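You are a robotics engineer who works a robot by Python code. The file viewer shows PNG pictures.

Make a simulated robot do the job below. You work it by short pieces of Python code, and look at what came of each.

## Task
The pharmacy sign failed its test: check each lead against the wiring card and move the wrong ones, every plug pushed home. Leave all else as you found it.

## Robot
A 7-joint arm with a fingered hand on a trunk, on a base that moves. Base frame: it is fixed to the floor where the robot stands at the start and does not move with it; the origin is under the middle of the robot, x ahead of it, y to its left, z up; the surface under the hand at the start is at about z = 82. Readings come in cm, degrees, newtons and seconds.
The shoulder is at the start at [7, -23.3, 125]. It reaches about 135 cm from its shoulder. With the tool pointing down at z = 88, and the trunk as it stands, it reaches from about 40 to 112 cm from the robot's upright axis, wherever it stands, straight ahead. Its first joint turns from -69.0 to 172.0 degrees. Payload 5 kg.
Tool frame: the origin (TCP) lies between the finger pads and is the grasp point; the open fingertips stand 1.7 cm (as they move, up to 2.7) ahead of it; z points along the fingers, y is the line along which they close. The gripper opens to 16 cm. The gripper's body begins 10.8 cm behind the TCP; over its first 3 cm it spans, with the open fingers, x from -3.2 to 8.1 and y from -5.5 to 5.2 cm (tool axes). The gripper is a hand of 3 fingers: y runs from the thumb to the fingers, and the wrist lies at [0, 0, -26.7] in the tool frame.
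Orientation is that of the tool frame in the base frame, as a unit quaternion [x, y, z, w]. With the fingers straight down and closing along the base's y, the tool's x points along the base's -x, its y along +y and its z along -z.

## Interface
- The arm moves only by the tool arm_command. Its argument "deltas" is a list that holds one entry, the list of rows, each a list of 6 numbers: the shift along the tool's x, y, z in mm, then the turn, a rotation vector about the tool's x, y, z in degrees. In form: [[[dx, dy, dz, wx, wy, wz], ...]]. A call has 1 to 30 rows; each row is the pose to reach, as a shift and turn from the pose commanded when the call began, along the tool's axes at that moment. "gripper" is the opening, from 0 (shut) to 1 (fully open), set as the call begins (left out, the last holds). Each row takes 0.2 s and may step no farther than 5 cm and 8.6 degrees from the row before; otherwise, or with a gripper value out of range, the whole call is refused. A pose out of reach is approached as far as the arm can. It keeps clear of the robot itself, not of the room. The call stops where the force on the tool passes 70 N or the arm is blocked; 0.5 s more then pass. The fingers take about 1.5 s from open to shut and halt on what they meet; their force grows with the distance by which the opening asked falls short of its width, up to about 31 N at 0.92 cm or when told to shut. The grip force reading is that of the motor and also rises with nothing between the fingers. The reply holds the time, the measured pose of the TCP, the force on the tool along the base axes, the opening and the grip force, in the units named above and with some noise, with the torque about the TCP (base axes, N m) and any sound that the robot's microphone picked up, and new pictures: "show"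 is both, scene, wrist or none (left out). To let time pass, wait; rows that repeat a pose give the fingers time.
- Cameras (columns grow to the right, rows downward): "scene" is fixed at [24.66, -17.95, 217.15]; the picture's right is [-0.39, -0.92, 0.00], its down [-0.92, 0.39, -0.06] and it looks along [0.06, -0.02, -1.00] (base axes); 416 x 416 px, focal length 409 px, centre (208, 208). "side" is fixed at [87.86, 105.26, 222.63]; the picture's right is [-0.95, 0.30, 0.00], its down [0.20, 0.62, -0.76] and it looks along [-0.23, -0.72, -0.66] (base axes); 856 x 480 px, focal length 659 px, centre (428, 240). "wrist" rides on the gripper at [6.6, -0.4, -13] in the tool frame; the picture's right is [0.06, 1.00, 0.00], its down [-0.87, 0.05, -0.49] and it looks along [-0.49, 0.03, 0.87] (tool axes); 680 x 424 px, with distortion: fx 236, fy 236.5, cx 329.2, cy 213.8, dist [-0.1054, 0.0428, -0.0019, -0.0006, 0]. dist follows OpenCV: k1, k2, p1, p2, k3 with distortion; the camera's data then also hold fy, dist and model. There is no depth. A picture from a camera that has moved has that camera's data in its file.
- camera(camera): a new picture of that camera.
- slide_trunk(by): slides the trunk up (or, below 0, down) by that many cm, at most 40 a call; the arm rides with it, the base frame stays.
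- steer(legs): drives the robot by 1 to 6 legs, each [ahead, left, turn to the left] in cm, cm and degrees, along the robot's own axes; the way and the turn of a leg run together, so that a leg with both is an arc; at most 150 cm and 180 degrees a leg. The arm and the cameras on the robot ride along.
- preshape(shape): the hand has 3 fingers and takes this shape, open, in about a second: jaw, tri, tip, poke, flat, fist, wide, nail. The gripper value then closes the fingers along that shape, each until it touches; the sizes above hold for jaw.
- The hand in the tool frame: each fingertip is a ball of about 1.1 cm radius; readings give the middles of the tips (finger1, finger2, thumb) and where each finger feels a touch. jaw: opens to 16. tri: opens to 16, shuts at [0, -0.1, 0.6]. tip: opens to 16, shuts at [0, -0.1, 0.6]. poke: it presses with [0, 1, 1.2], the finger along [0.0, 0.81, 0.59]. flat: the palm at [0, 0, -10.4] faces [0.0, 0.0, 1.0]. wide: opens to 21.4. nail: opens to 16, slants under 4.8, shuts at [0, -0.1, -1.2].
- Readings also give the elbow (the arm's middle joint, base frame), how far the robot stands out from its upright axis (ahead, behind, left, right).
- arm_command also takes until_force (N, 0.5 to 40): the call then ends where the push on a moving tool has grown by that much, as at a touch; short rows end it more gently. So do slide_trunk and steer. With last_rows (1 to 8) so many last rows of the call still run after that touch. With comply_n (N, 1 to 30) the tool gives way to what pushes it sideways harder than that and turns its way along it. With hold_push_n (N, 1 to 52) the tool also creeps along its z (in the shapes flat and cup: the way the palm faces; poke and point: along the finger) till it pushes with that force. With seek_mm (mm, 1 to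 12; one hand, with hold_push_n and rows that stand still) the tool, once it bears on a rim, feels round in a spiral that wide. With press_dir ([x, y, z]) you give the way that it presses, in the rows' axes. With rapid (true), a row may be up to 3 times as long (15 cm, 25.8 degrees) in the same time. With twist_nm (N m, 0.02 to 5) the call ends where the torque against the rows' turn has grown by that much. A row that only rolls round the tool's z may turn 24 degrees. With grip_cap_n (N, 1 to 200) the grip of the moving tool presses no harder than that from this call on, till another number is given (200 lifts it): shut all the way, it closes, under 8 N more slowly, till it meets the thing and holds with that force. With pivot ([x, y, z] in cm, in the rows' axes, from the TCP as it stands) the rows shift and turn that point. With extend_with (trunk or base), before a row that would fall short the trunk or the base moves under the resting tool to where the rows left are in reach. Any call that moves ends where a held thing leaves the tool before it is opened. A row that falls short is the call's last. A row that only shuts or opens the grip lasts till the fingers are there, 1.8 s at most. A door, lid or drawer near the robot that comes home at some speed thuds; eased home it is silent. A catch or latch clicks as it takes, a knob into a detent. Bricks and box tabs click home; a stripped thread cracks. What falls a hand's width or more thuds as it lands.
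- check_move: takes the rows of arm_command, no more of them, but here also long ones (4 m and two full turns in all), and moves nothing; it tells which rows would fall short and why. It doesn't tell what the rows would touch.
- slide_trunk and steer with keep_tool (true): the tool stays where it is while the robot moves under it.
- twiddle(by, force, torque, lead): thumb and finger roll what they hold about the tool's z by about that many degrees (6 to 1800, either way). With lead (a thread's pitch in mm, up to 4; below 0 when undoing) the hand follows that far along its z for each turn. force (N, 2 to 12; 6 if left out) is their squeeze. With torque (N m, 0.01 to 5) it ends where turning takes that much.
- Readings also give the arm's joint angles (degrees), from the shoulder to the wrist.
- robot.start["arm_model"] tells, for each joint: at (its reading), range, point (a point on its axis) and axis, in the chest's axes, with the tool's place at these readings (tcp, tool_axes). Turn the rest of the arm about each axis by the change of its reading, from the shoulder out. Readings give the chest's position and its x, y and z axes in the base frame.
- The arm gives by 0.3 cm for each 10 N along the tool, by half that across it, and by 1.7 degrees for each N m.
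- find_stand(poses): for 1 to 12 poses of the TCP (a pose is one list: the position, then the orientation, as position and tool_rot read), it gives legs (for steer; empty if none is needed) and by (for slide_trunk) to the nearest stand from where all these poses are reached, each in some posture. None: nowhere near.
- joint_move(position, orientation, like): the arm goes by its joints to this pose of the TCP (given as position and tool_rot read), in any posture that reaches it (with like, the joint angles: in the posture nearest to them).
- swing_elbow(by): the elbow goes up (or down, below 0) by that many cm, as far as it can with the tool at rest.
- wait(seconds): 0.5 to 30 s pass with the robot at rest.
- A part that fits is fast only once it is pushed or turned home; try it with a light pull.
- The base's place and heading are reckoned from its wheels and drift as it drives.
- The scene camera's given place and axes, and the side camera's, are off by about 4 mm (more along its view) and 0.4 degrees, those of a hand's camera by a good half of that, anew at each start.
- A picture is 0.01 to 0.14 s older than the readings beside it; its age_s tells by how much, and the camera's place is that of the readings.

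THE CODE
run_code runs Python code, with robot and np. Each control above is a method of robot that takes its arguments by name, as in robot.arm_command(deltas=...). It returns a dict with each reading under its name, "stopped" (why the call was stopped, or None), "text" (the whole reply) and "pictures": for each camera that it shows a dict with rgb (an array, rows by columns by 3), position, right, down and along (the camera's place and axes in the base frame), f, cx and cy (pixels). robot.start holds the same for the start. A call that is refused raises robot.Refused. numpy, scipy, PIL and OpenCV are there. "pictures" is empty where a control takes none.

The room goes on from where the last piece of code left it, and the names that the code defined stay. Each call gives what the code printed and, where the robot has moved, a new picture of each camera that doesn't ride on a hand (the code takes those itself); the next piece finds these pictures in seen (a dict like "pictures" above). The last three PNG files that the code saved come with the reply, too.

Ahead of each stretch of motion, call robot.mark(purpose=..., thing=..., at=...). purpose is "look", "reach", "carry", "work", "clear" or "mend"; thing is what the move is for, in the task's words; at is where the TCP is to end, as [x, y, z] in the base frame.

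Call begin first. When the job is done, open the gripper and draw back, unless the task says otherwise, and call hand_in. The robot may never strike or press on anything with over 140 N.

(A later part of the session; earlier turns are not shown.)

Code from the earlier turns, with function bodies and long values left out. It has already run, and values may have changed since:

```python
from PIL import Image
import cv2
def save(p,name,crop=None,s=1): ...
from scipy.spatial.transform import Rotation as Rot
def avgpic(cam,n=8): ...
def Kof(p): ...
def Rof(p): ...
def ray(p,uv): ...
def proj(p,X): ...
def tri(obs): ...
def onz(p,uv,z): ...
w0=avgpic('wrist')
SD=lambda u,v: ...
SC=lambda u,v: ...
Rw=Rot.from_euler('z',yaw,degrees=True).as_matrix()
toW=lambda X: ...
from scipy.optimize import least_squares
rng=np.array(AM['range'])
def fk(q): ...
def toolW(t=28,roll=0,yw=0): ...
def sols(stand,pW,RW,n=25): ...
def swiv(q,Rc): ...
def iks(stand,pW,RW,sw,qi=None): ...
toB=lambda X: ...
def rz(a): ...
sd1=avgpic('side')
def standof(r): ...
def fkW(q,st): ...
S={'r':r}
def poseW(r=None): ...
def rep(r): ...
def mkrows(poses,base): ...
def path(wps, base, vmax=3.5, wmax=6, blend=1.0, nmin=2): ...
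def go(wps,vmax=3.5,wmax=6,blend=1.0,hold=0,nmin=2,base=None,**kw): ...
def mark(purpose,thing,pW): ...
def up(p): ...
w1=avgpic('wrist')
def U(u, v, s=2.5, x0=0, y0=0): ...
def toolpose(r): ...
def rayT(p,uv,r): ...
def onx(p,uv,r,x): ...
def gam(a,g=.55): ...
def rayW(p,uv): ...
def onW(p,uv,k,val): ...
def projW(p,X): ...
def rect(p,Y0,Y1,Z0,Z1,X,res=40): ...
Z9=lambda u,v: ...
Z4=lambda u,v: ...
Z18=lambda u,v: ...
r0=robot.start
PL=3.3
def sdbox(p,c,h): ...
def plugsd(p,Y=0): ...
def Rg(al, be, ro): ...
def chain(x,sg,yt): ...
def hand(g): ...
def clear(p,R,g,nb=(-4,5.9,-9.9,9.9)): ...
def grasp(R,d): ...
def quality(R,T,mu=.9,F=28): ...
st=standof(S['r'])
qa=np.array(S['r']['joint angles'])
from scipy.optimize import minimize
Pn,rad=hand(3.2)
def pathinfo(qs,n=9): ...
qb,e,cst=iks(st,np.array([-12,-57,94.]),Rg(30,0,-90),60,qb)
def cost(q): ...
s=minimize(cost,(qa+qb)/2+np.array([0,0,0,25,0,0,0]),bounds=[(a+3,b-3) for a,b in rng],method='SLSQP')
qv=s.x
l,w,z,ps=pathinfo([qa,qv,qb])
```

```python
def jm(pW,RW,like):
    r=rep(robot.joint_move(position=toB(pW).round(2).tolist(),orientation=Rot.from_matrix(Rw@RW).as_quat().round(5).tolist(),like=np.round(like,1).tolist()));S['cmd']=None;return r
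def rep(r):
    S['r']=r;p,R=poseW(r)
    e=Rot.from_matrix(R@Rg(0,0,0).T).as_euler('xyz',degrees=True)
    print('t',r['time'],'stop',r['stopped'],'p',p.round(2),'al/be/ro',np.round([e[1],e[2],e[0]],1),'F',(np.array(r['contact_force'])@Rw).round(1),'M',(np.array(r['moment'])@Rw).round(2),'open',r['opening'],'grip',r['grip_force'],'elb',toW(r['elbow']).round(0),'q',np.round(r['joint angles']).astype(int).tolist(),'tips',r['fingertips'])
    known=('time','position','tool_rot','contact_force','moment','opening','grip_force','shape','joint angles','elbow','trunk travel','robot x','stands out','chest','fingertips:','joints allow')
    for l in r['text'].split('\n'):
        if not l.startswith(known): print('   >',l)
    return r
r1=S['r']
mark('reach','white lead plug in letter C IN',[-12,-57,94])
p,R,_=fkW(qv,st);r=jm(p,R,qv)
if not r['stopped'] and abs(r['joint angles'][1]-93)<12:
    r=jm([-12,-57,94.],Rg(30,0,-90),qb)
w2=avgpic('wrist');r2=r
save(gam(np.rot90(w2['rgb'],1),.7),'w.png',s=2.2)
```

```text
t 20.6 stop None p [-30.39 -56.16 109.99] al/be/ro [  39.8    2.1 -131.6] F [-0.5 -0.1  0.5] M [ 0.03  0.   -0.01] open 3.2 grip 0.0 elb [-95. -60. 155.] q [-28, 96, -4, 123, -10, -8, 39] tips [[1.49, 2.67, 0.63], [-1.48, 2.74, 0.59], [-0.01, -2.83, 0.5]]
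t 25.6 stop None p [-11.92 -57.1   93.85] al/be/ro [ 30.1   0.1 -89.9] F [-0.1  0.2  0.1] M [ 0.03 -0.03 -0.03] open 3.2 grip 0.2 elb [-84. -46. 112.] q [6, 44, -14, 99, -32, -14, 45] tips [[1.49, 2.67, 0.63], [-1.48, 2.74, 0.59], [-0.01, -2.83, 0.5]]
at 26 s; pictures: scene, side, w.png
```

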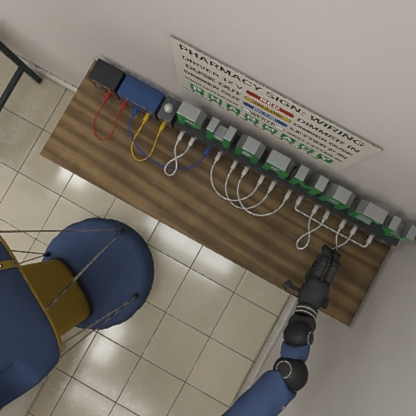

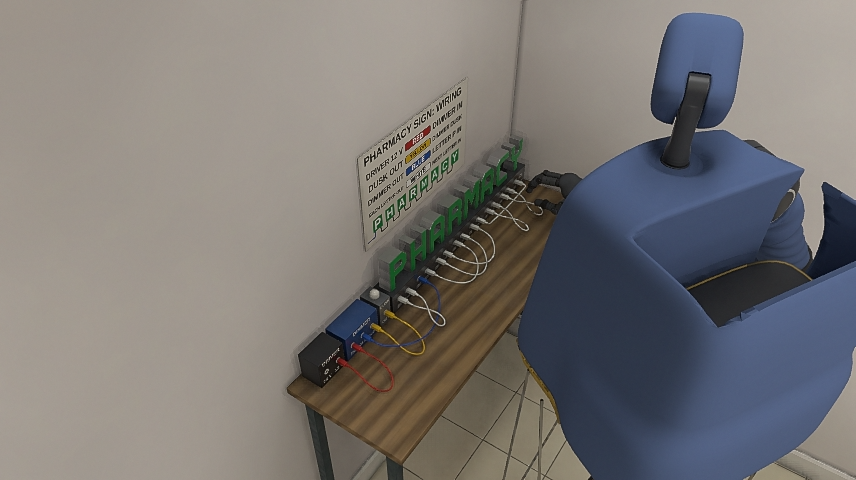

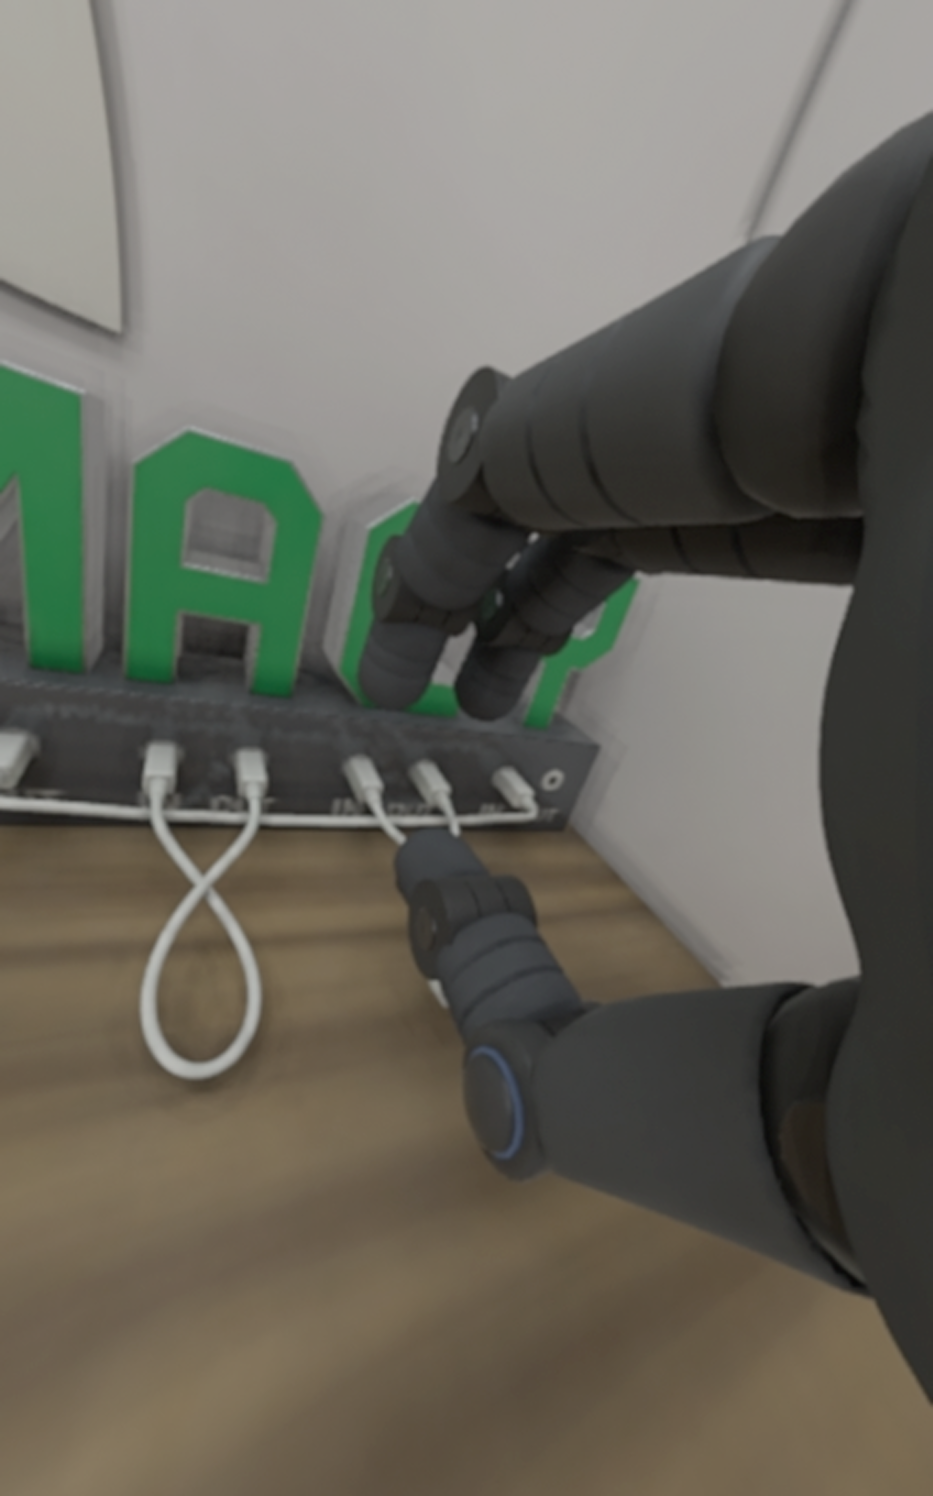

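```python
# camera in tool frame (nominal, from readings)
def camT(p,r):
    P_,R_=toolpose(r);return R_.T@(p['position']-P_),Rof(p)@R_
for p_,r_ in ((w0,r0),(w1,r1),(w2,r2)): print(camT(p_,r_)[0].round(3),camT(p_,r_)[1].round(4).ravel())
ps=[robot.camera(camera='wrist') for i in range(3)];print([p['pictures']['wrist']['position'] for p in ps],ps[0].keys())
def sil(c,o,rad=1.1,n=40):
    v=c-o;D=np.linalg.norm(v);v=v/D;a=np.cross(v,[.1,.2,.97]);a/=np.linalg.norm(a);b=np.cross(v,a);t=np.linspace(0,2*np.pi,n)[:,None]
    return c-v*rad**2/D+rad*np.sqrt(1-rad**2/D**2)*(np.cos(t)*a+np.sin(t)*b)
def view(p,name,box,s,k=0,lines=(),g=.6):
    x0,y0,x1,y1=box;a=cv2.resize(gam(p['rgb'][y0:y1,x0:x1],g),None,fx=s,fy=s,interpolation=cv2.INTER_CUBIC)
    for uv,col in lines:
        q=((np.array(uv)-[x0,y0]+.5)*s-.5)*16
        if len(q)==1: cv2.circle(a,tuple(q[0].astype(int).tolist()),40,col,-1,cv2.LINE_AA,4)
        else: cv2.polylines(a,[q.astype(np.int32)],False,col,1,cv2.LINE_AA,4)
    Image.fromarray(np.rot90(a,k)).save(name)
def tiplines(p,r):
    P_,R_=toolpose(r);return [(proj(p,sil(P_+R_@np.array(f),p['position'])),(255,0,0)) for f in r['fingertips']]
view(w2,'a.png',(260,145,400,275),9,1,tiplines(w2,r2))
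view(w1,'b.png',(250,150,420,250),8,2,tiplines(w1,r1))
view(w0,'c.png',(140,150,540,260),4,0,tiplines(w0,r0))
```

```text
[  6.85   -0.218 -12.991] [ 0.0612  0.9981  0.0002 -0.8698  0.0534 -0.4906 -0.4896  0.0297  0.8714]
[  6.678  -0.326 -13.032] [ 0.0612  0.9982  0.0006 -0.869   0.0535 -0.4918 -0.4909  0.0296  0.8708]
[  6.752  -0.447 -13.212] [ 0.0614  0.9981  0.0007 -0.8684  0.0539 -0.4929 -0.492   0.0296  0.8701]
[array([  2.02, -34.27, 100.1 ]), array([  2.02, -34.27, 100.1 ]), array([  2.02, -34.27, 100.1 ])] dict_keys(['stopped', 'text', 'taken', 'pictures'])
at 26 s; pictures: a.png, b.png, c.png
```

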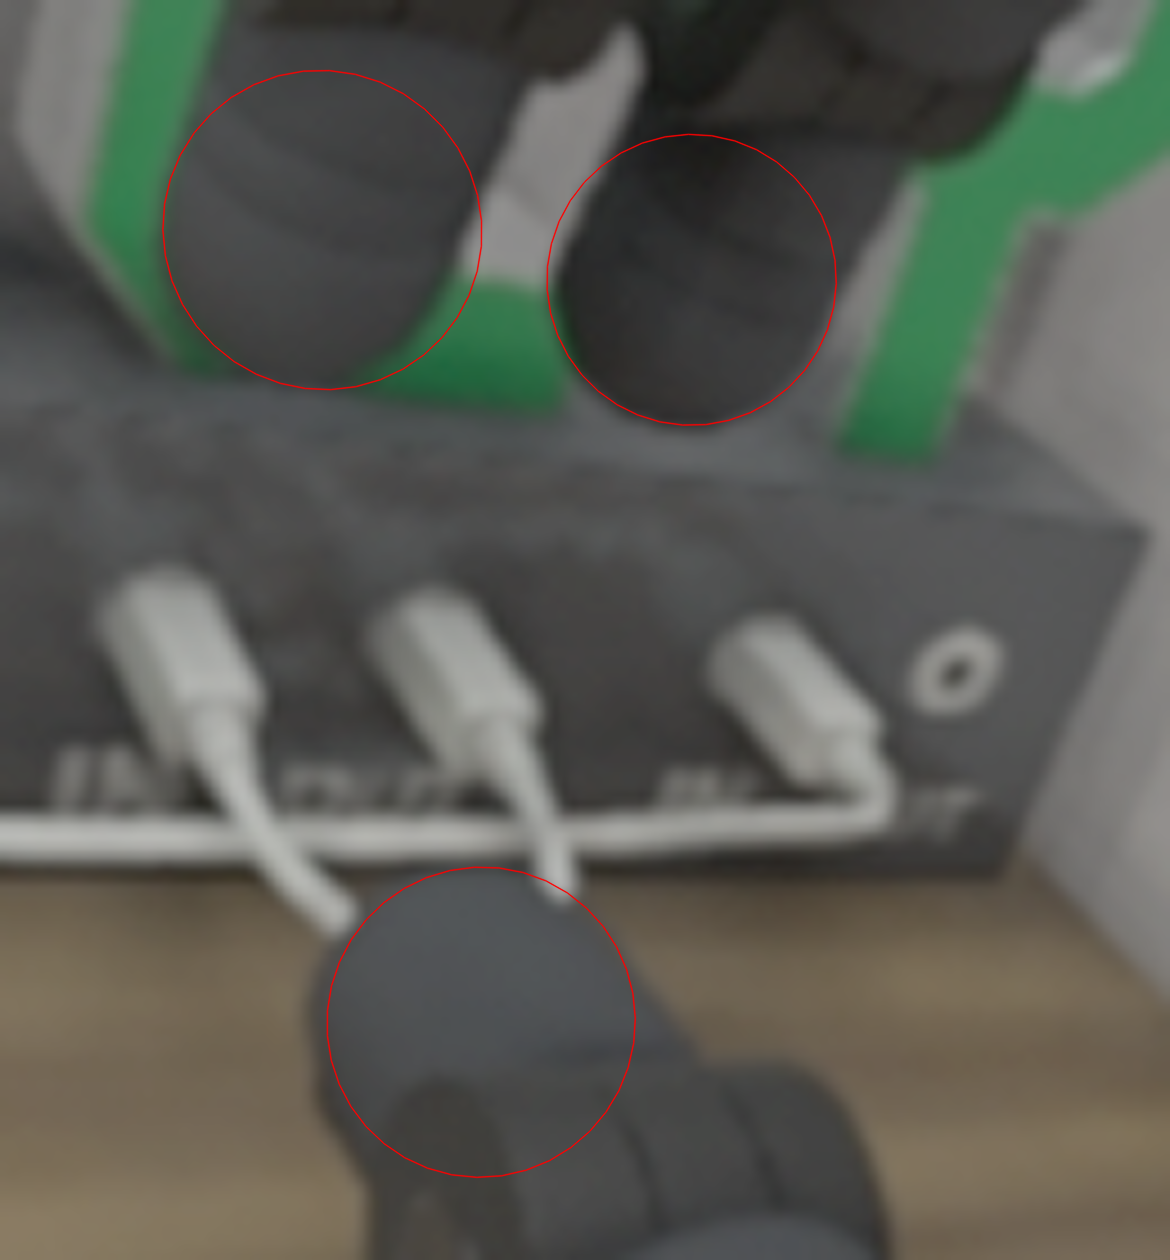

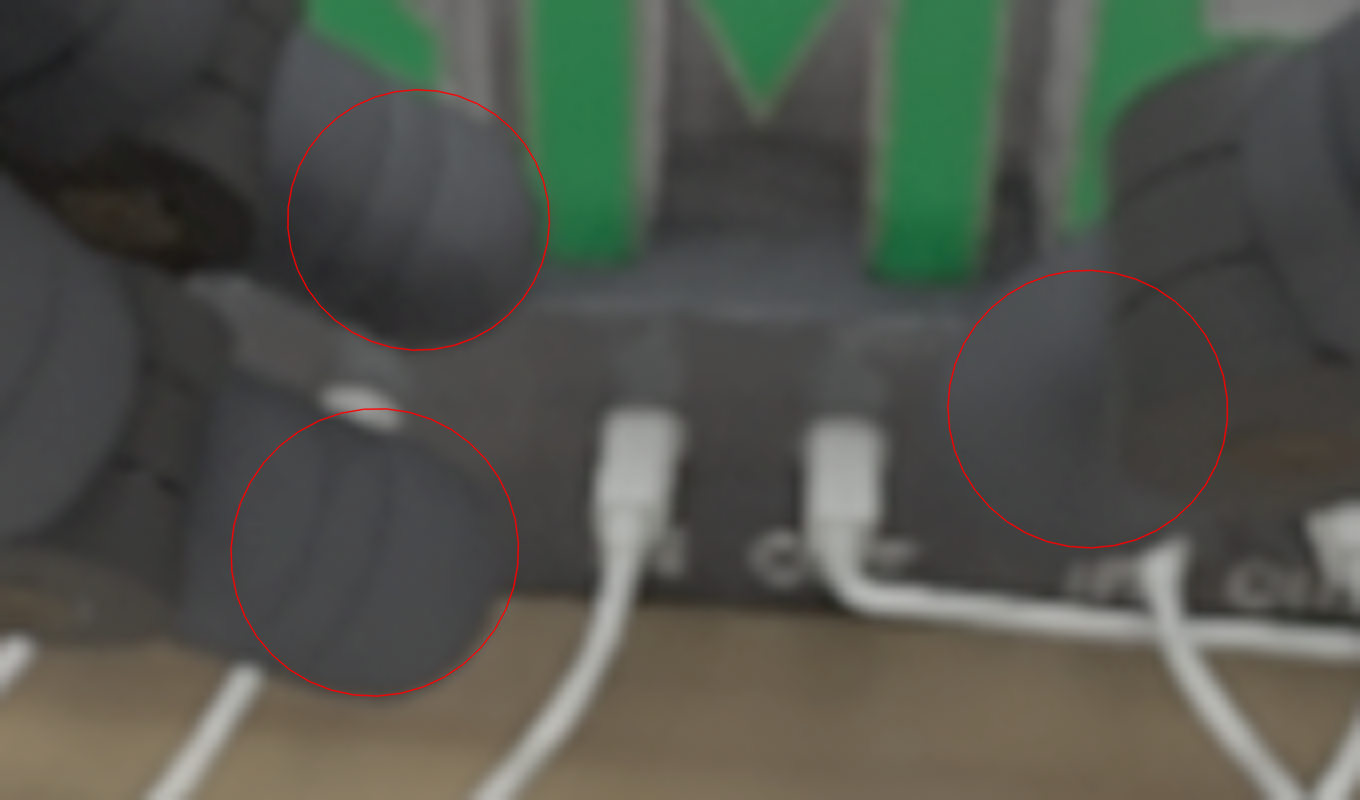

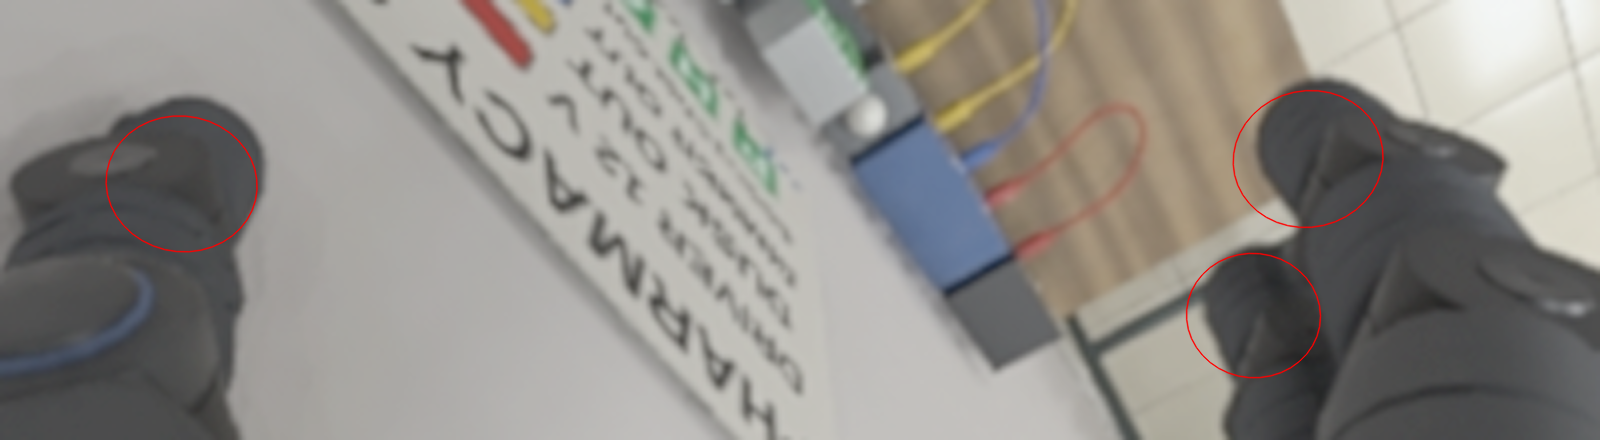

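```python
from scipy.ndimage import map_coordinates,gaussian_filter1d
from scipy.spatial import ConvexHull
CT=np.array([6.68,-.37,-13.04]);CR=Rot.from_matrix(camT(w1,r1)[1]).as_matrix()
CR=Rot.from_matrix(np.array([camT(p_,r_)[1] for p_,r_ in ((w0,r0),(w1,r1),(w2,r2))])).mean().as_matrix()
def toolfromcam(p):
    R_=Rot.from_matrix(Rof(p).T@CR).as_matrix();return p['position']-R_@CT,R_
def corr(p,m):
    q=dict(p);Rc=Rot.from_matrix(Rof(p)).as_matrix();q['position']=p['position']+Rc.T@m[:3]
    R2=Rot.from_rotvec(m[3:6],degrees=True).as_matrix()@Rc;q['right'],q['down'],q['along']=R2;return q
def lin(p): return (p['rgb']/255.)**2.2
def edge(img,uv,n,rng_=2.5,sign=0):
    s=np.arange(-rng_-1,rng_+1.01,.1);t=np.array([-n[1],n[0]]);pr=0
    for o in (-.6,0,.6):
        q=uv+s[:,None]*n+o*t;pr=pr+np.array([map_coordinates(img[...,c],[q[:,1],q[:,0]],order=3,prefilter=False) for c in range(3)])
    g=gaussian_filter1d(pr,3,axis=1,order=1);g=np.linalg.norm(g,axis=0) if sign==0 else sign*g.sum(0)
    k=np.argmax(g[10:-10])+10;return uv+s[k]*n,g[k],(10<k<len(s)-11)
# model: g = X0,Y0,Z0,yaw,slope,pitch,gap,hw,Lrear,Lfront
g0=np.array([1.85,0.0,86.2,0,0,9.93,4.0,.62,3.3,.35])
def sock(i,g):
    y=-(i//2)*g[5]-(i%2)*g[6];dy=y+60
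    return np.array([g[0]-np.radians(g[3])*dy,g[1]+y,g[2]+np.radians(g[4])*dy])
def pcorn(i,g):
    c=sock(i,g);return np.array([c+[-x,a*g[7],b*g[7]] for x in (g[9],g[8]) for a,b in((1,1),(-1,1),(-1,-1),(1,-1))])
ED=[(0,1),(1,2),(2,3),(3,0),(4,5),(5,6),(6,7),(7,4),(0,4),(1,5),(2,6),(3,7)]
def pluglines(p,ids,g): 
    out=[]
    for i in ids:
        uv=projW(p,pcorn(i,g));out+=[(uv[list(e)],(255,0,0)) for e in ED]
    return out
def ring(i,g,r=.85,x=.3):
    t=np.linspace(0,2*np.pi,30);return sock(i,g)+np.c_[np.full(30,-x),r*np.cos(t),r*np.sin(t)]
view(w2,'a.png',(305,55,355,135),16,1,pluglines(w2,[10,11],g0))
view(w2,'b.png',(300,150,350,265),12,1,pluglines(w2,[12,13,14],g0)+[(projW(w2,ring(15,g0)),(255,0,0))])
view(w1,'c.png',(120,160,235,205),12,2,pluglines(w1,[12,13,14],g0)+[(projW(w1,ring(15,g0)),(255,0,0))])
```

```text
at 26 s; pictures: a.png, b.png, c.png
```

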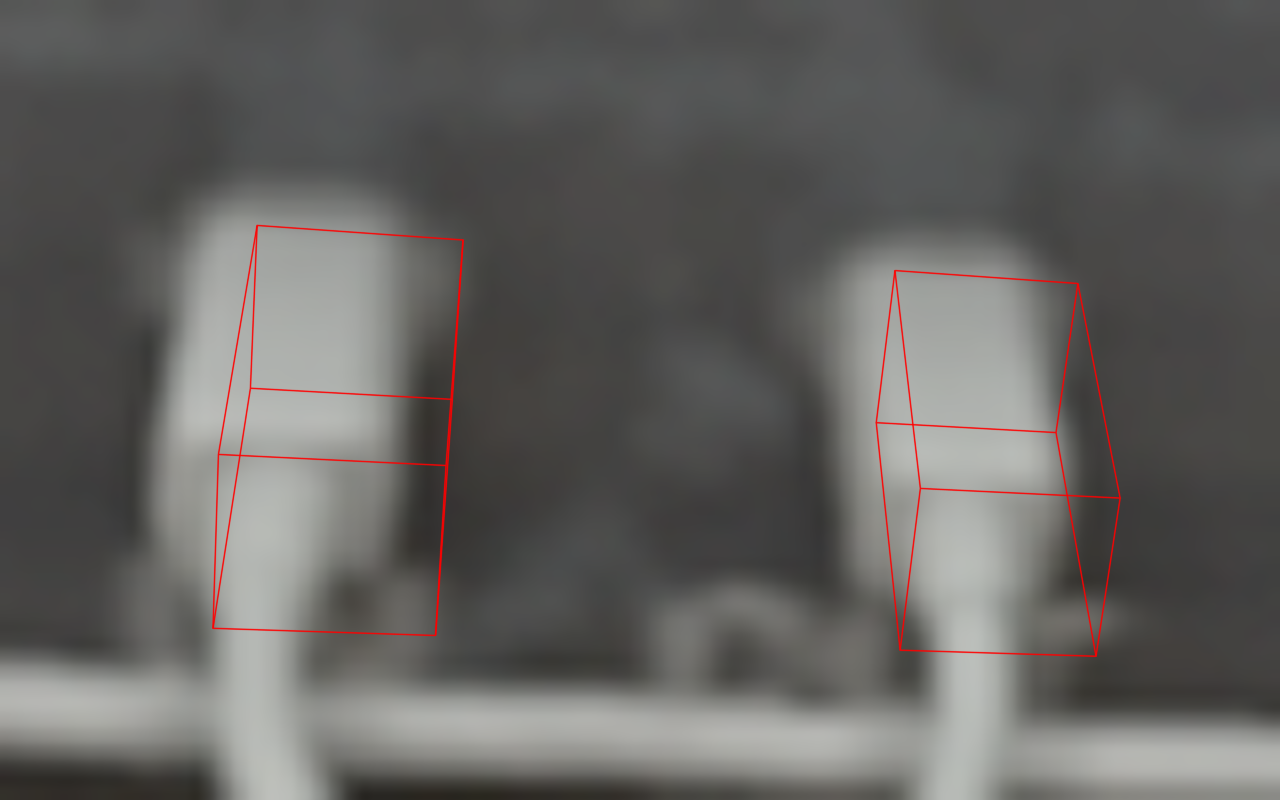

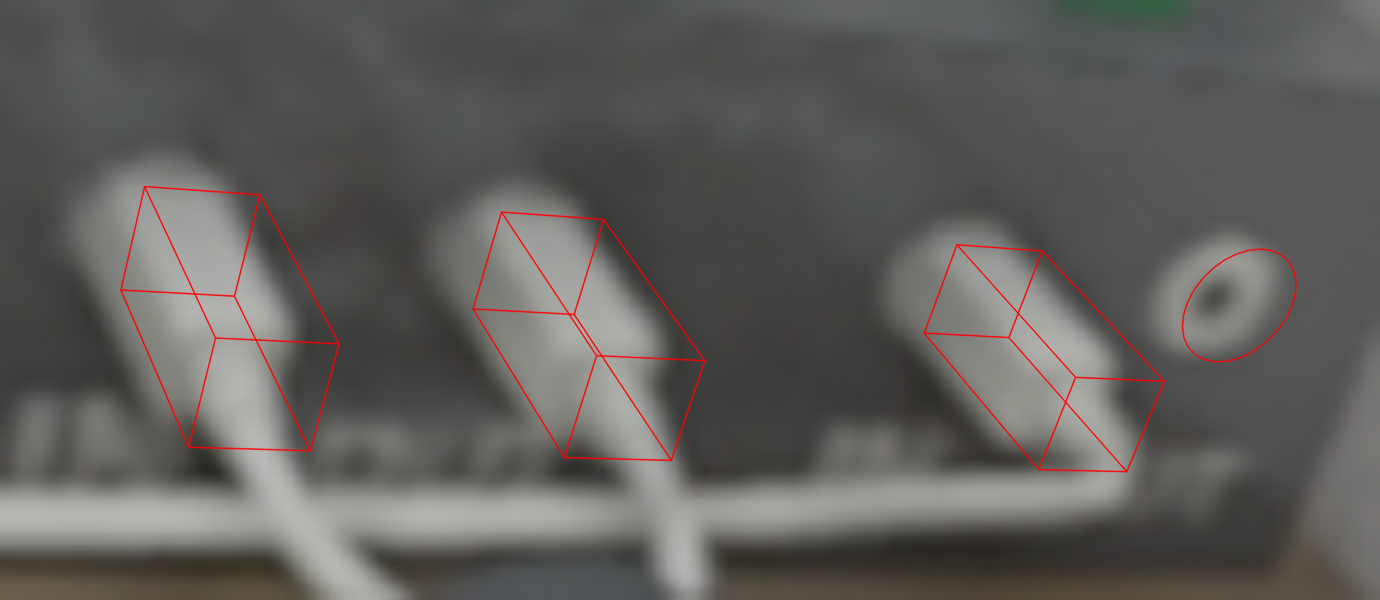

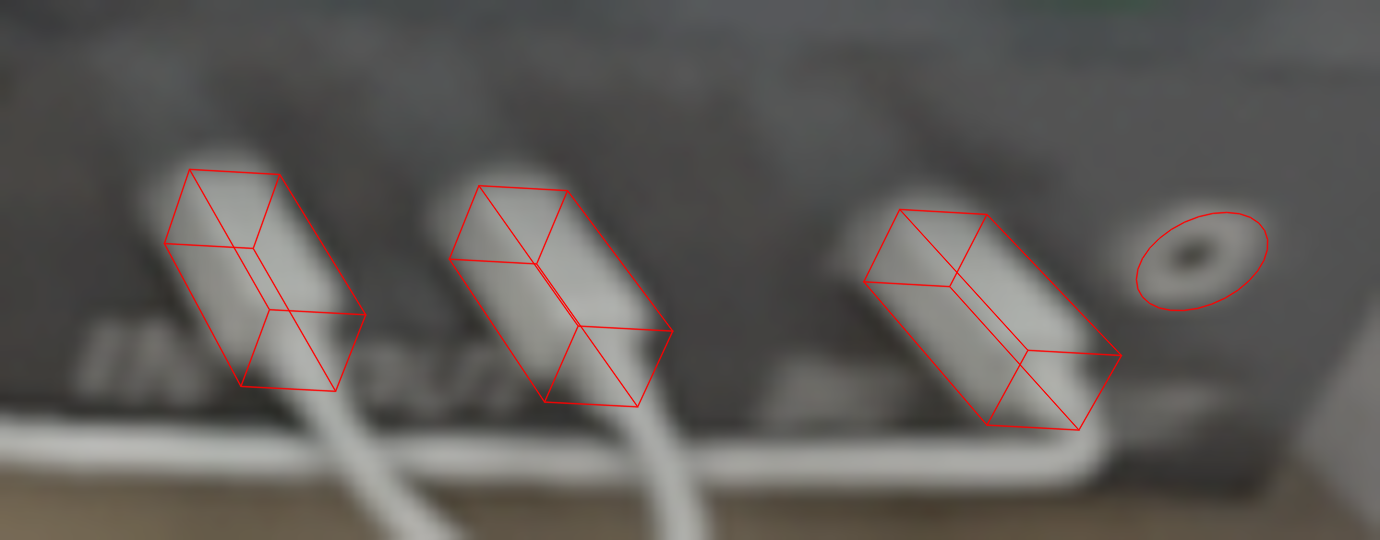

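```python
def plug_edge_pts(p,i,g):
    # returns list of (param tuple) of silhouette samples: (x frac, a, b) on box in normalised coords, and the edge direction
    o=toW(p['position']);c=sock(i,g);d=o-c;out=[]
    vis={'top':d[2]>g[7],'L':d[1]>g[7],'R':d[1]<-g[7],'bot':d[2]<-g[7]}
    for a,b in((1,1),(-1,1),(-1,-1),(1,-1)):
        f1=vis['L'] if a>0 else vis['R'];f2=vis['top'] if b>0 else vis['bot']
        if f1!=f2:
            for x in (.45,.6,.75,.88): out.append((x,a,b,0))
    for a in (1,-1):
        if not (vis['L'] if a>0 else vis['R']): out+=[(1,a,.55,2),(1,a,.25,2)]
    return out
def ppos(i,e,g,dd=0):
    v=np.array([-e[0]*g[8],e[1]*g[7],e[2]*g[7]]);v[e[3]]+=dd;return sock(i,g)+v
def measure(p,ids,g,m,rng_=2.5):
    q=corr(p,m);img=p['rgb'].astype(float);obs=[]
    for i in ids:
        cen=projW(q,sock(i,g)+[-g[8]*.7,0,0])[0]
        for e in plug_edge_pts(q,i,g):
            a,b=projW(q,[ppos(i,e,g),ppos(i,e,g,.1)]);t=(b-a)/np.linalg.norm(b-a);n=np.array([-t[1],t[0]]);n*=np.sign(n@(a-cen))
            uv,s,ok=edge(img,a,n,rng_,-1)
            if ok and s>1.5: obs.append((i,e,uv,n))
    return obs
def tipobs(p,r,m,arcs):
    q=corr(p,m);P_,R_=toolfromcam(p);img=p['rgb'].astype(float);out=[]
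    for k,(a0,a1) in arcs:
        c=P_+R_@TIP(r)[k];cu=proj(q,c)[0];S_=proj(q,sil(c,q['position'],1.05 if k<2 else 1.15,90))
        for uv in S_:
            n=uv-cu;n/=np.linalg.norm(n);an=np.degrees(np.arctan2(n[1],n[0]))
            if (an-a0)%360<=(a1-a0)%360:
                e,s,ok=edge(img,uv,n,3.5)
                if ok and s>.35: out.append((k,e))
    return out
def TIP(r):
    f=np.array(r['fingertips']);f[:,0]=[1.5,-1.5,0];return f
def hole(p,uv0,w=2):
    img=gaussian_filter1d(gaussian_filter1d(p['rgb'].astype(float).mean(2),.7,0),.7,1);u,v=np.round(uv0).astype(int)
    sub=img[v-w:v+w+1,u-w:u+w+1];j,i=np.unravel_index(sub.argmin(),sub.shape);u,v=u-w+i,v-w+j
    yy,xx=np.mgrid[-1:2,-1:2];A=np.c_[xx.ravel()**2,yy.ravel()**2,(xx*yy).ravel(),xx.ravel(),yy.ravel(),np.ones(9)]
    c=np.linalg.lstsq(A,img[v-1:v+2,u-1:u+2].ravel(),rcond=None)[0]
    return np.array([u,v])-np.linalg.solve([[2*c[0],c[2]],[c[2],2*c[1]]],c[3:5])
h1=hole(w1,(235-1191/12,205-255/12),1);h2=hole(w2,(350-297/12-.5,150+1215/12-.5),1);print(h1,h2)
PICS=[dict(p=w1,r=r1,ids=[0,1,3,8,9,12,13,14],holes=[(15,h1)],arcs=[(0,(180,300)),(1,(130,290)),(2,(-50,40))]),
      dict(p=w2,r=r2,ids=[10,11,12,13,14],holes=[(15,h2)],arcs=[(0,(120,170)),(0,(230,280)),(1,(120,270)),(2,(-70,-30)),(2,(15,50))]),
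      dict(p=w0,r=r0,ids=[],holes=[],arcs=[(0,(160,290)),(1,(170,260)),(2,(-100,20))])]
def fit(g,m,its=3,fix=()):
    x=np.r_[g,m,1.05,1.15]
    for it in range(its):
        for D in PICS:
            D['o']=measure(D['p'],D['ids'],x[:10],x[10:16],3.5 if it==0 else 2);D['t']=tipobs(D['p'],D['r'],x[10:16],D['arcs'])
        def f(x):
            g,m=x[:10],x[10:16];res=[]
            for D in PICS:
                q=corr(D['p'],m)
                if D['o']:
                    uv=projW(q,[ppos(i,e,g) for i,e,_,_ in D['o']]);res+=[(a-o[2])@o[3]/.4 for a,o in zip(uv,D['o'])]
                for i,h in D['holes']: res+=list((projW(q,sock(i,g)+[-g[9],0,0])[0]-h)/.15)
                P_,R_=toolfromcam(D['p'])
                for k,e in D['t']:
                    o,v=ray(q,e);res.append((np.linalg.norm(np.cross(P_+R_@TIP(D['r'])[k]-o,v))-x[16+(k==2)])/.2)
            res+=list(m[:3]/.25)+list(m[3:]/.25)+[g[4]/.15,(g[9]-.3)/.03,(g[5]-9.88)/.07,(g[6]-4)/.05,(g[8]-3.1)/.2]
            return np.array(res)
        s=least_squares(f,x,loss='soft_l1');x=s.x
        print(x.round(3),round(s.cost,1),len(s.fun))
    print('sd',np.sqrt(np.diag(np.linalg.inv(s.jac.T@s.jac))).round(3))
    return x
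gi=g0.copy();gi[1]=.3;gi[8]=3.1;gi[2]=86.25
x=fit(gi,np.zeros(6));G,M=x[:10],x[10:16]
q2=corr(w2,M);q1=corr(w1,M)
def dots(D): return [([o[2]],(0,255,0)) for o in D['o']]+[([t[1]],(0,255,255)) for t in D['t']]
view(w2,'a.png',(270,55,390,265),7,1,pluglines(q2,[10,11,12,13,14],G)+[(projW(q2,ring(15,G)),(255,0,0))]+dots(PICS[1]))
view(w1,'c.png',(120,150,420,250),5,2,pluglines(q1,[8,9,12,13,14],G)+[(projW(q1,ring(15,G)),(255,0,0))]+dots(PICS[0]))
print(sock(12,G),sock(15,G))
```

```text
[135.14122539 183.1855103 ] [324.55225952 250.71961641]
[ 1.953 -0.213 86.299 -0.182 -0.025  9.849  4.029  0.566  3.052  0.301  0.018  0.009  0.171  0.11  -0.018 -0.112  1.057  1.209] 36.3 371
[ 1.966 -0.189 86.279 -0.153 -0.032  9.856  4.026  0.57   3.037  0.301  0.031  0.011  0.175  0.109  0.002 -0.119  1.054  1.213] 32.8 393
[ 1.956 -0.199 86.288 -0.142 -0.034  9.853  4.024  0.569  3.035  0.301  0.029  0.015  0.17   0.103 -0.003 -0.11   1.053  1.209] 32.6 394
sd [0.147 0.178 0.085 0.153 0.085 0.041 0.021 0.005 0.053 0.03  0.062 0.049 0.068 0.131 0.123 0.125 0.031 0.037]
[  1.95831135 -59.31859582  86.28737655] [  1.92403939 -73.19561149  86.29570986]
at 26 s; pictures: a.png, c.png
```

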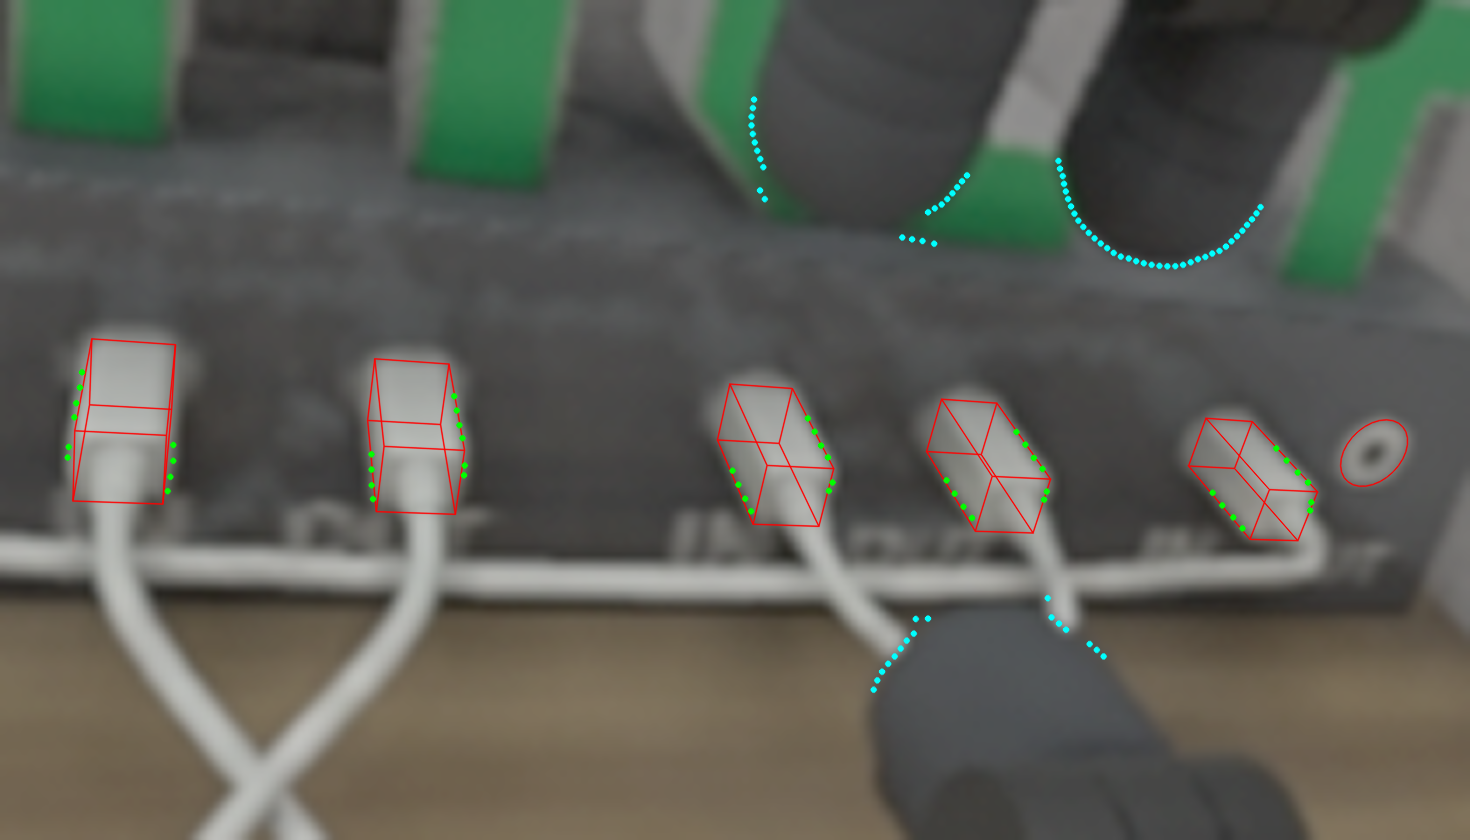

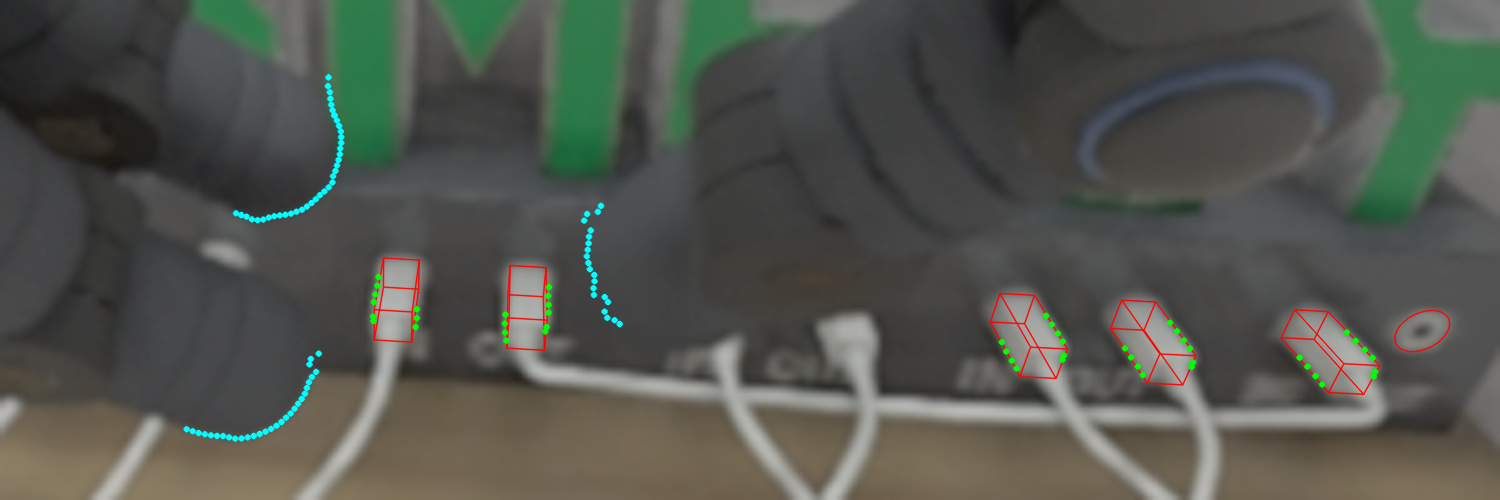

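```python
PL=3.07;HW=.63;RT=np.array([1.05,1.05,1.2])
print('table z',[onW(q2,(679-((v+.5)/2.2-.5),(u+.5)/2.2-.5),0,1.95)[2].round(2) for u,v in [(100,823),(330,828),(520,830)]])
def tipsT(g): return np.array([[1.5,g/2+1.08,.6],[-1.5,g/2+1.08,.6],[0,-g/2-1.22,.5]])
def grasp(R,d):
    def f(v):
        T=tipsT(v[3])@R.T+v[:3];return np.r_[plugsd(T)-RT,T[:,0].min()+PL-d]
    s=least_squares(f,np.r_[np.array([-PL+d+.3,0,0])-R@np.array([0,.2,.55]),.9]);return s.x,s.cost,None,tipsT(s.x[3])@R.T+s.x[:3]
RV=Rg(31,0,-90);vV,cst,_,T=grasp(RV,-.6);print(vV.round(2),cst,(T+[PL,0,0]).round(2),clear(vV[:3],RV,vV[3]+1))
def snap(n=4):
    p=avgpic('wrist',n);P_,R_=toolfromcam(p);S['p']=p;S['act']=(toW(P_),Rw.T@R_);return p
def eul(R):
    e=Rot.from_matrix(R@Rg(0,0,0).T).as_euler('xyz',degrees=True);return np.round([e[1],e[2],e[0]],2)
snap();S['cmd']=S['act'];print(S['act'][0],eul(S['act'][1]))
tg=sock(12,G)+vV[:3]
mark('reach','white lead plug in letter C IN',tg)
r=go([(tg-4*RV[:,2]+[0,0,.3],RV),(tg,RV)],vmax=1.2,blend=2,gripper=2.0/16,until_force=5)
w3=snap(8);r3=r;print(tg.round(2),S['act'][0].round(2),eul(S['act'][1]))
q3=corr(w3,M)
save(gam(np.rot90(w3['rgb'],1),.7),'w.png',s=2)
view(w3,'a.png',(265,130,395,290),8,1,pluglines(q3,[12,13],G))
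```

```text
table z [np.float64(82.02), np.float64(81.88), np.float64(81.79)]
[-3.18  0.    0.12  1.13] 3.64944927385124e-27 [[ 1.25  1.5   1.22]
 [ 1.25 -1.5   1.22]
 [-0.6   0.   -1.67]] [0.17291737 0.49362571 1.04921755]
[-12.11876902 -57.04567971  93.87393332] [ 30.11  -0.   -89.96]
t 31.3 stop stopped in row 14: the force on the tool changed by as much as was asked; the commanded pose now lies on the row's line, as far along as the tool got p [ -2.51 -59.25  87.55] al/be/ro [ 30.8  -0.  -90.1] F [-5.5 -0.1 -0.3] M [0.01 0.09 0.01] open 2.1 grip 0.1 elb [-74. -44. 109.] q [17, 37, -20, 82, -32, -12, 37] tips [[1.53, 2.02, 0.57], [-1.55, 2.22, 0.54], [0.0, -2.14, 0.54]]
   > stopped in row 14: the force on the tool changed by as much as was asked; the commanded pose now lies on the row's line, as far along as the tool got
[ -1.22 -59.32  86.4 ] [ -2.61 -59.34  87.45] [ 30.79  -0.05 -90.24]
at 31 s; pictures: scene, side, w.png, a.png
```

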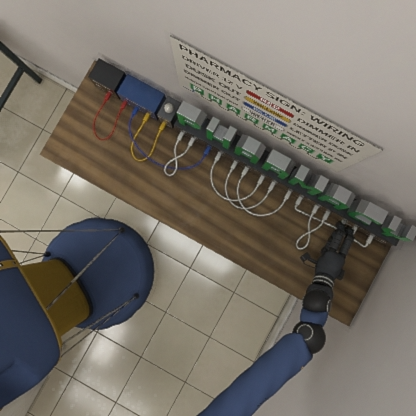

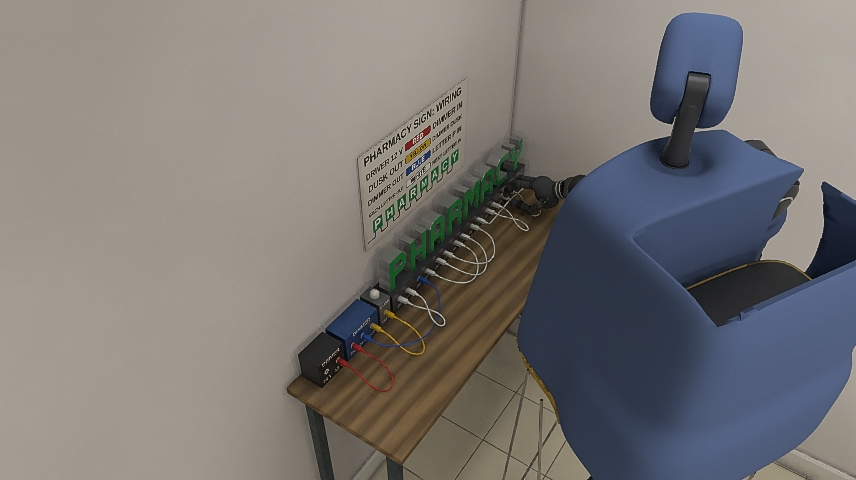

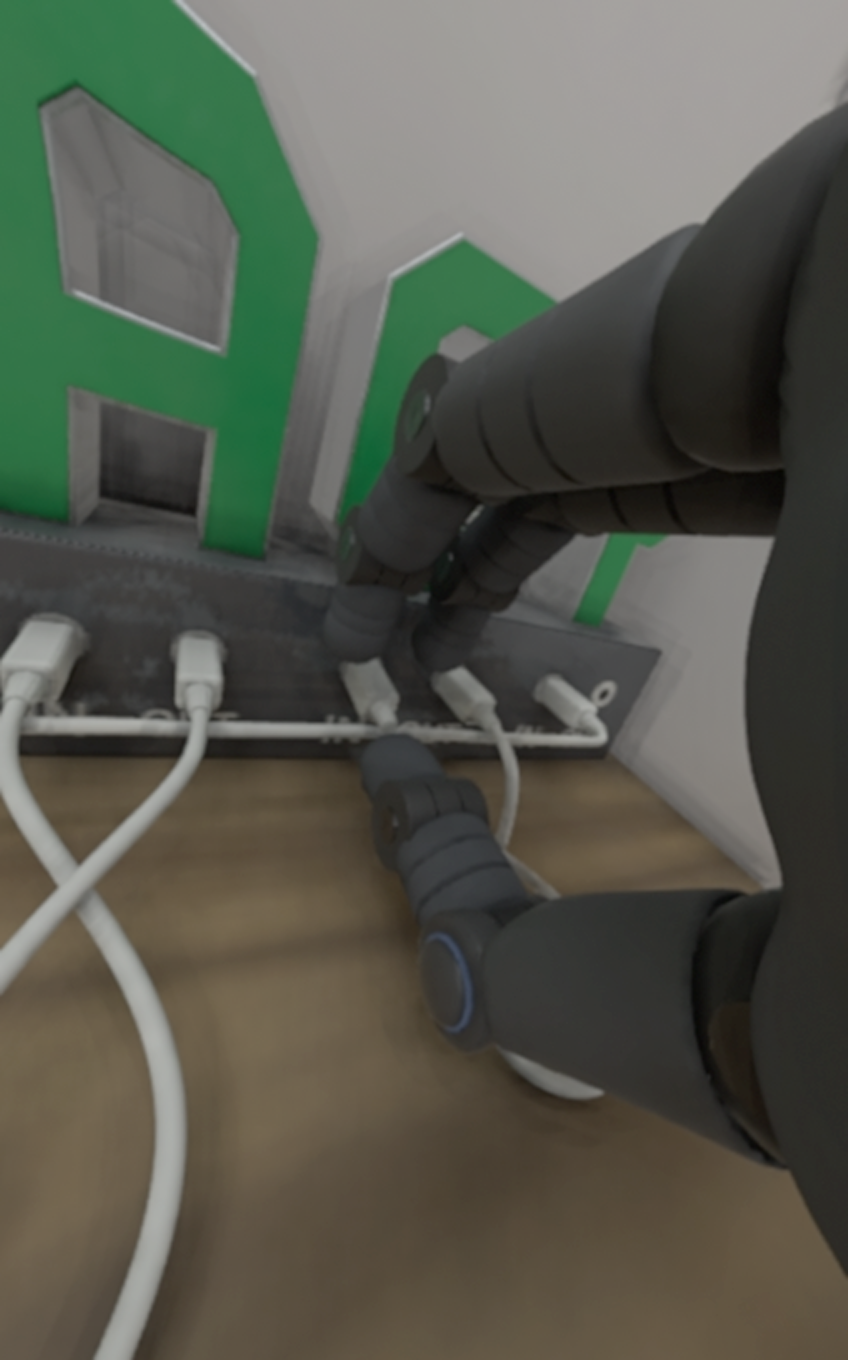

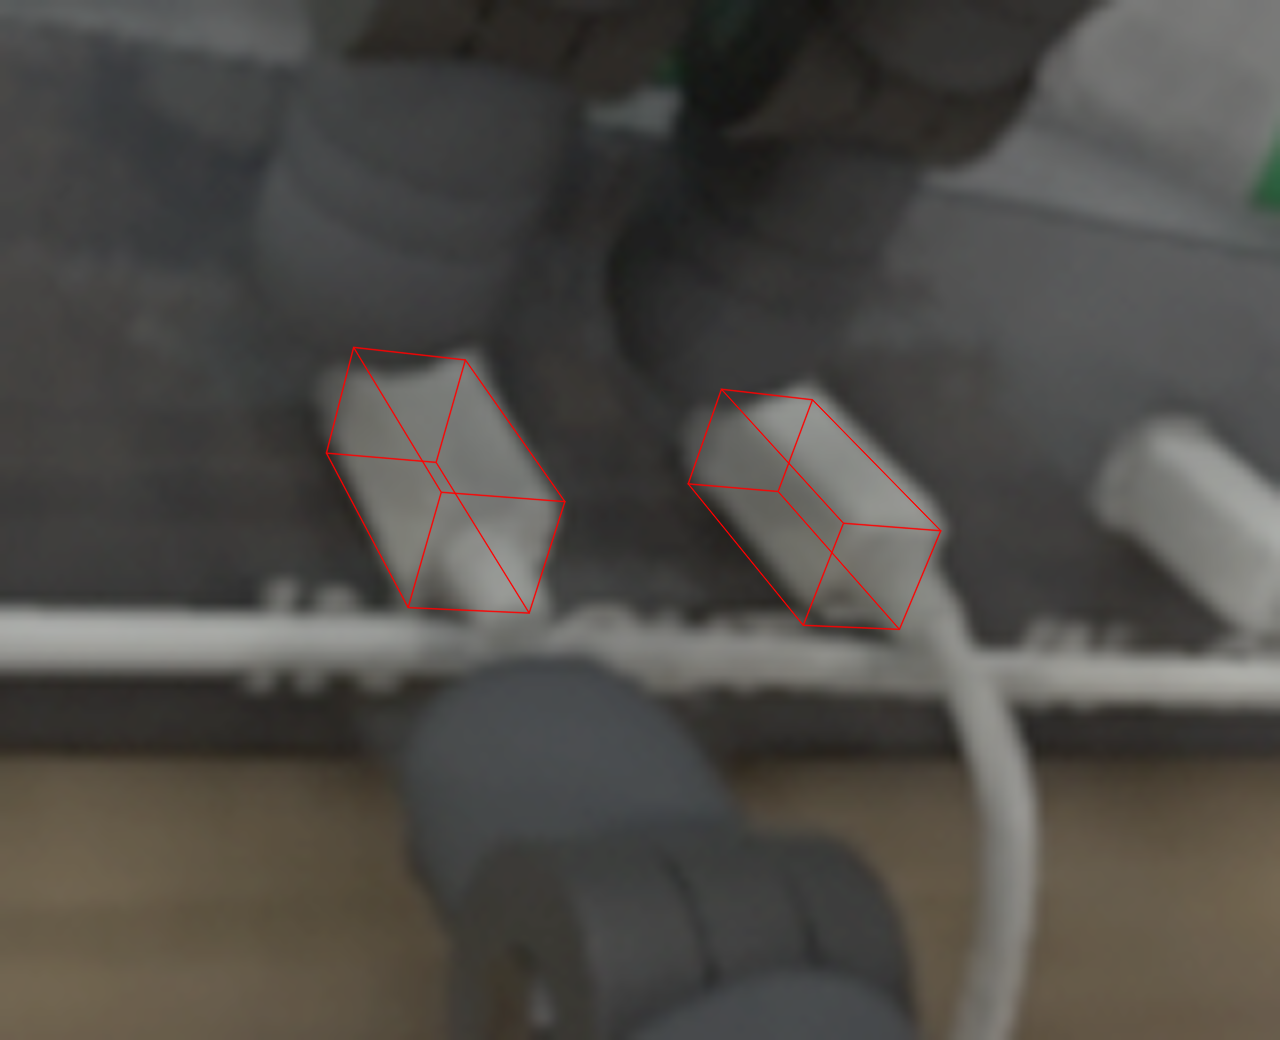

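```python
print(r3['text'])
def boot(p,i,g,r_=.38,L_=1.0):
    t=np.linspace(0,2*np.pi,24)
    return [(projW(p,sock(i,g)+np.c_[np.full(24,-g[8]-x),r_*np.cos(t),r_*np.sin(t)]),(0,255,255)) for x in (0,L_)]
G2=G.copy();G2[7]=.63
view(w3,'a.png',(295,0,385,125),11,1,pluglines(q3,[10,11],G2)+boot(q3,10,G2)+boot(q3,11,G2)+[(projW(q3,ring(i,G2)),(0,255,0)) for i in (10,11)],g=.9)
view(w3,'b.png',(295,0,385,125),11,1,g=1)
```

```text
time: 31.3
position: [8.16, -56.3, 87.55]
tool_rot: [0.821, 0.287, 0.162, 0.467]
contact_force: [-3.5, 4.2, -0.3]
moment: [0.08, 0.05, 0.01]
opening: 2.1
grip_force: 0.1
shape: tip
fingertips: [[1.53, 2.02, 0.57], [-1.55, 2.22, 0.54], [0.0, -2.14, 0.54]]
joint angles: [17.1, 36.6, -20.4, 82.3, -31.7, -12.2, 37.4]
elbow: [-24.58, 8.89, 109.18]
joints allow a turn about the tool's z of: [190.0, -250.0]
trunk travel left (down, up): [-90.9, 3.1]
robot x, y, heading: [26.47, 41.03, -80.7]
stands out: [96.9, 28.0, 28.0, 65.7]
chest position: [26.11, 40.51, 151.94]
chest axes: [[0.1584, -0.9874, -0.0032], [0.9874, 0.1584, 0.0049], [-0.0043, -0.004, 1.0]]
stopped in row 14: the force on the tool changed by as much as was asked; the commanded pose now lies on the row's line, as far along as the tool got
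at 31 s; pictures: a.png, b.png
```

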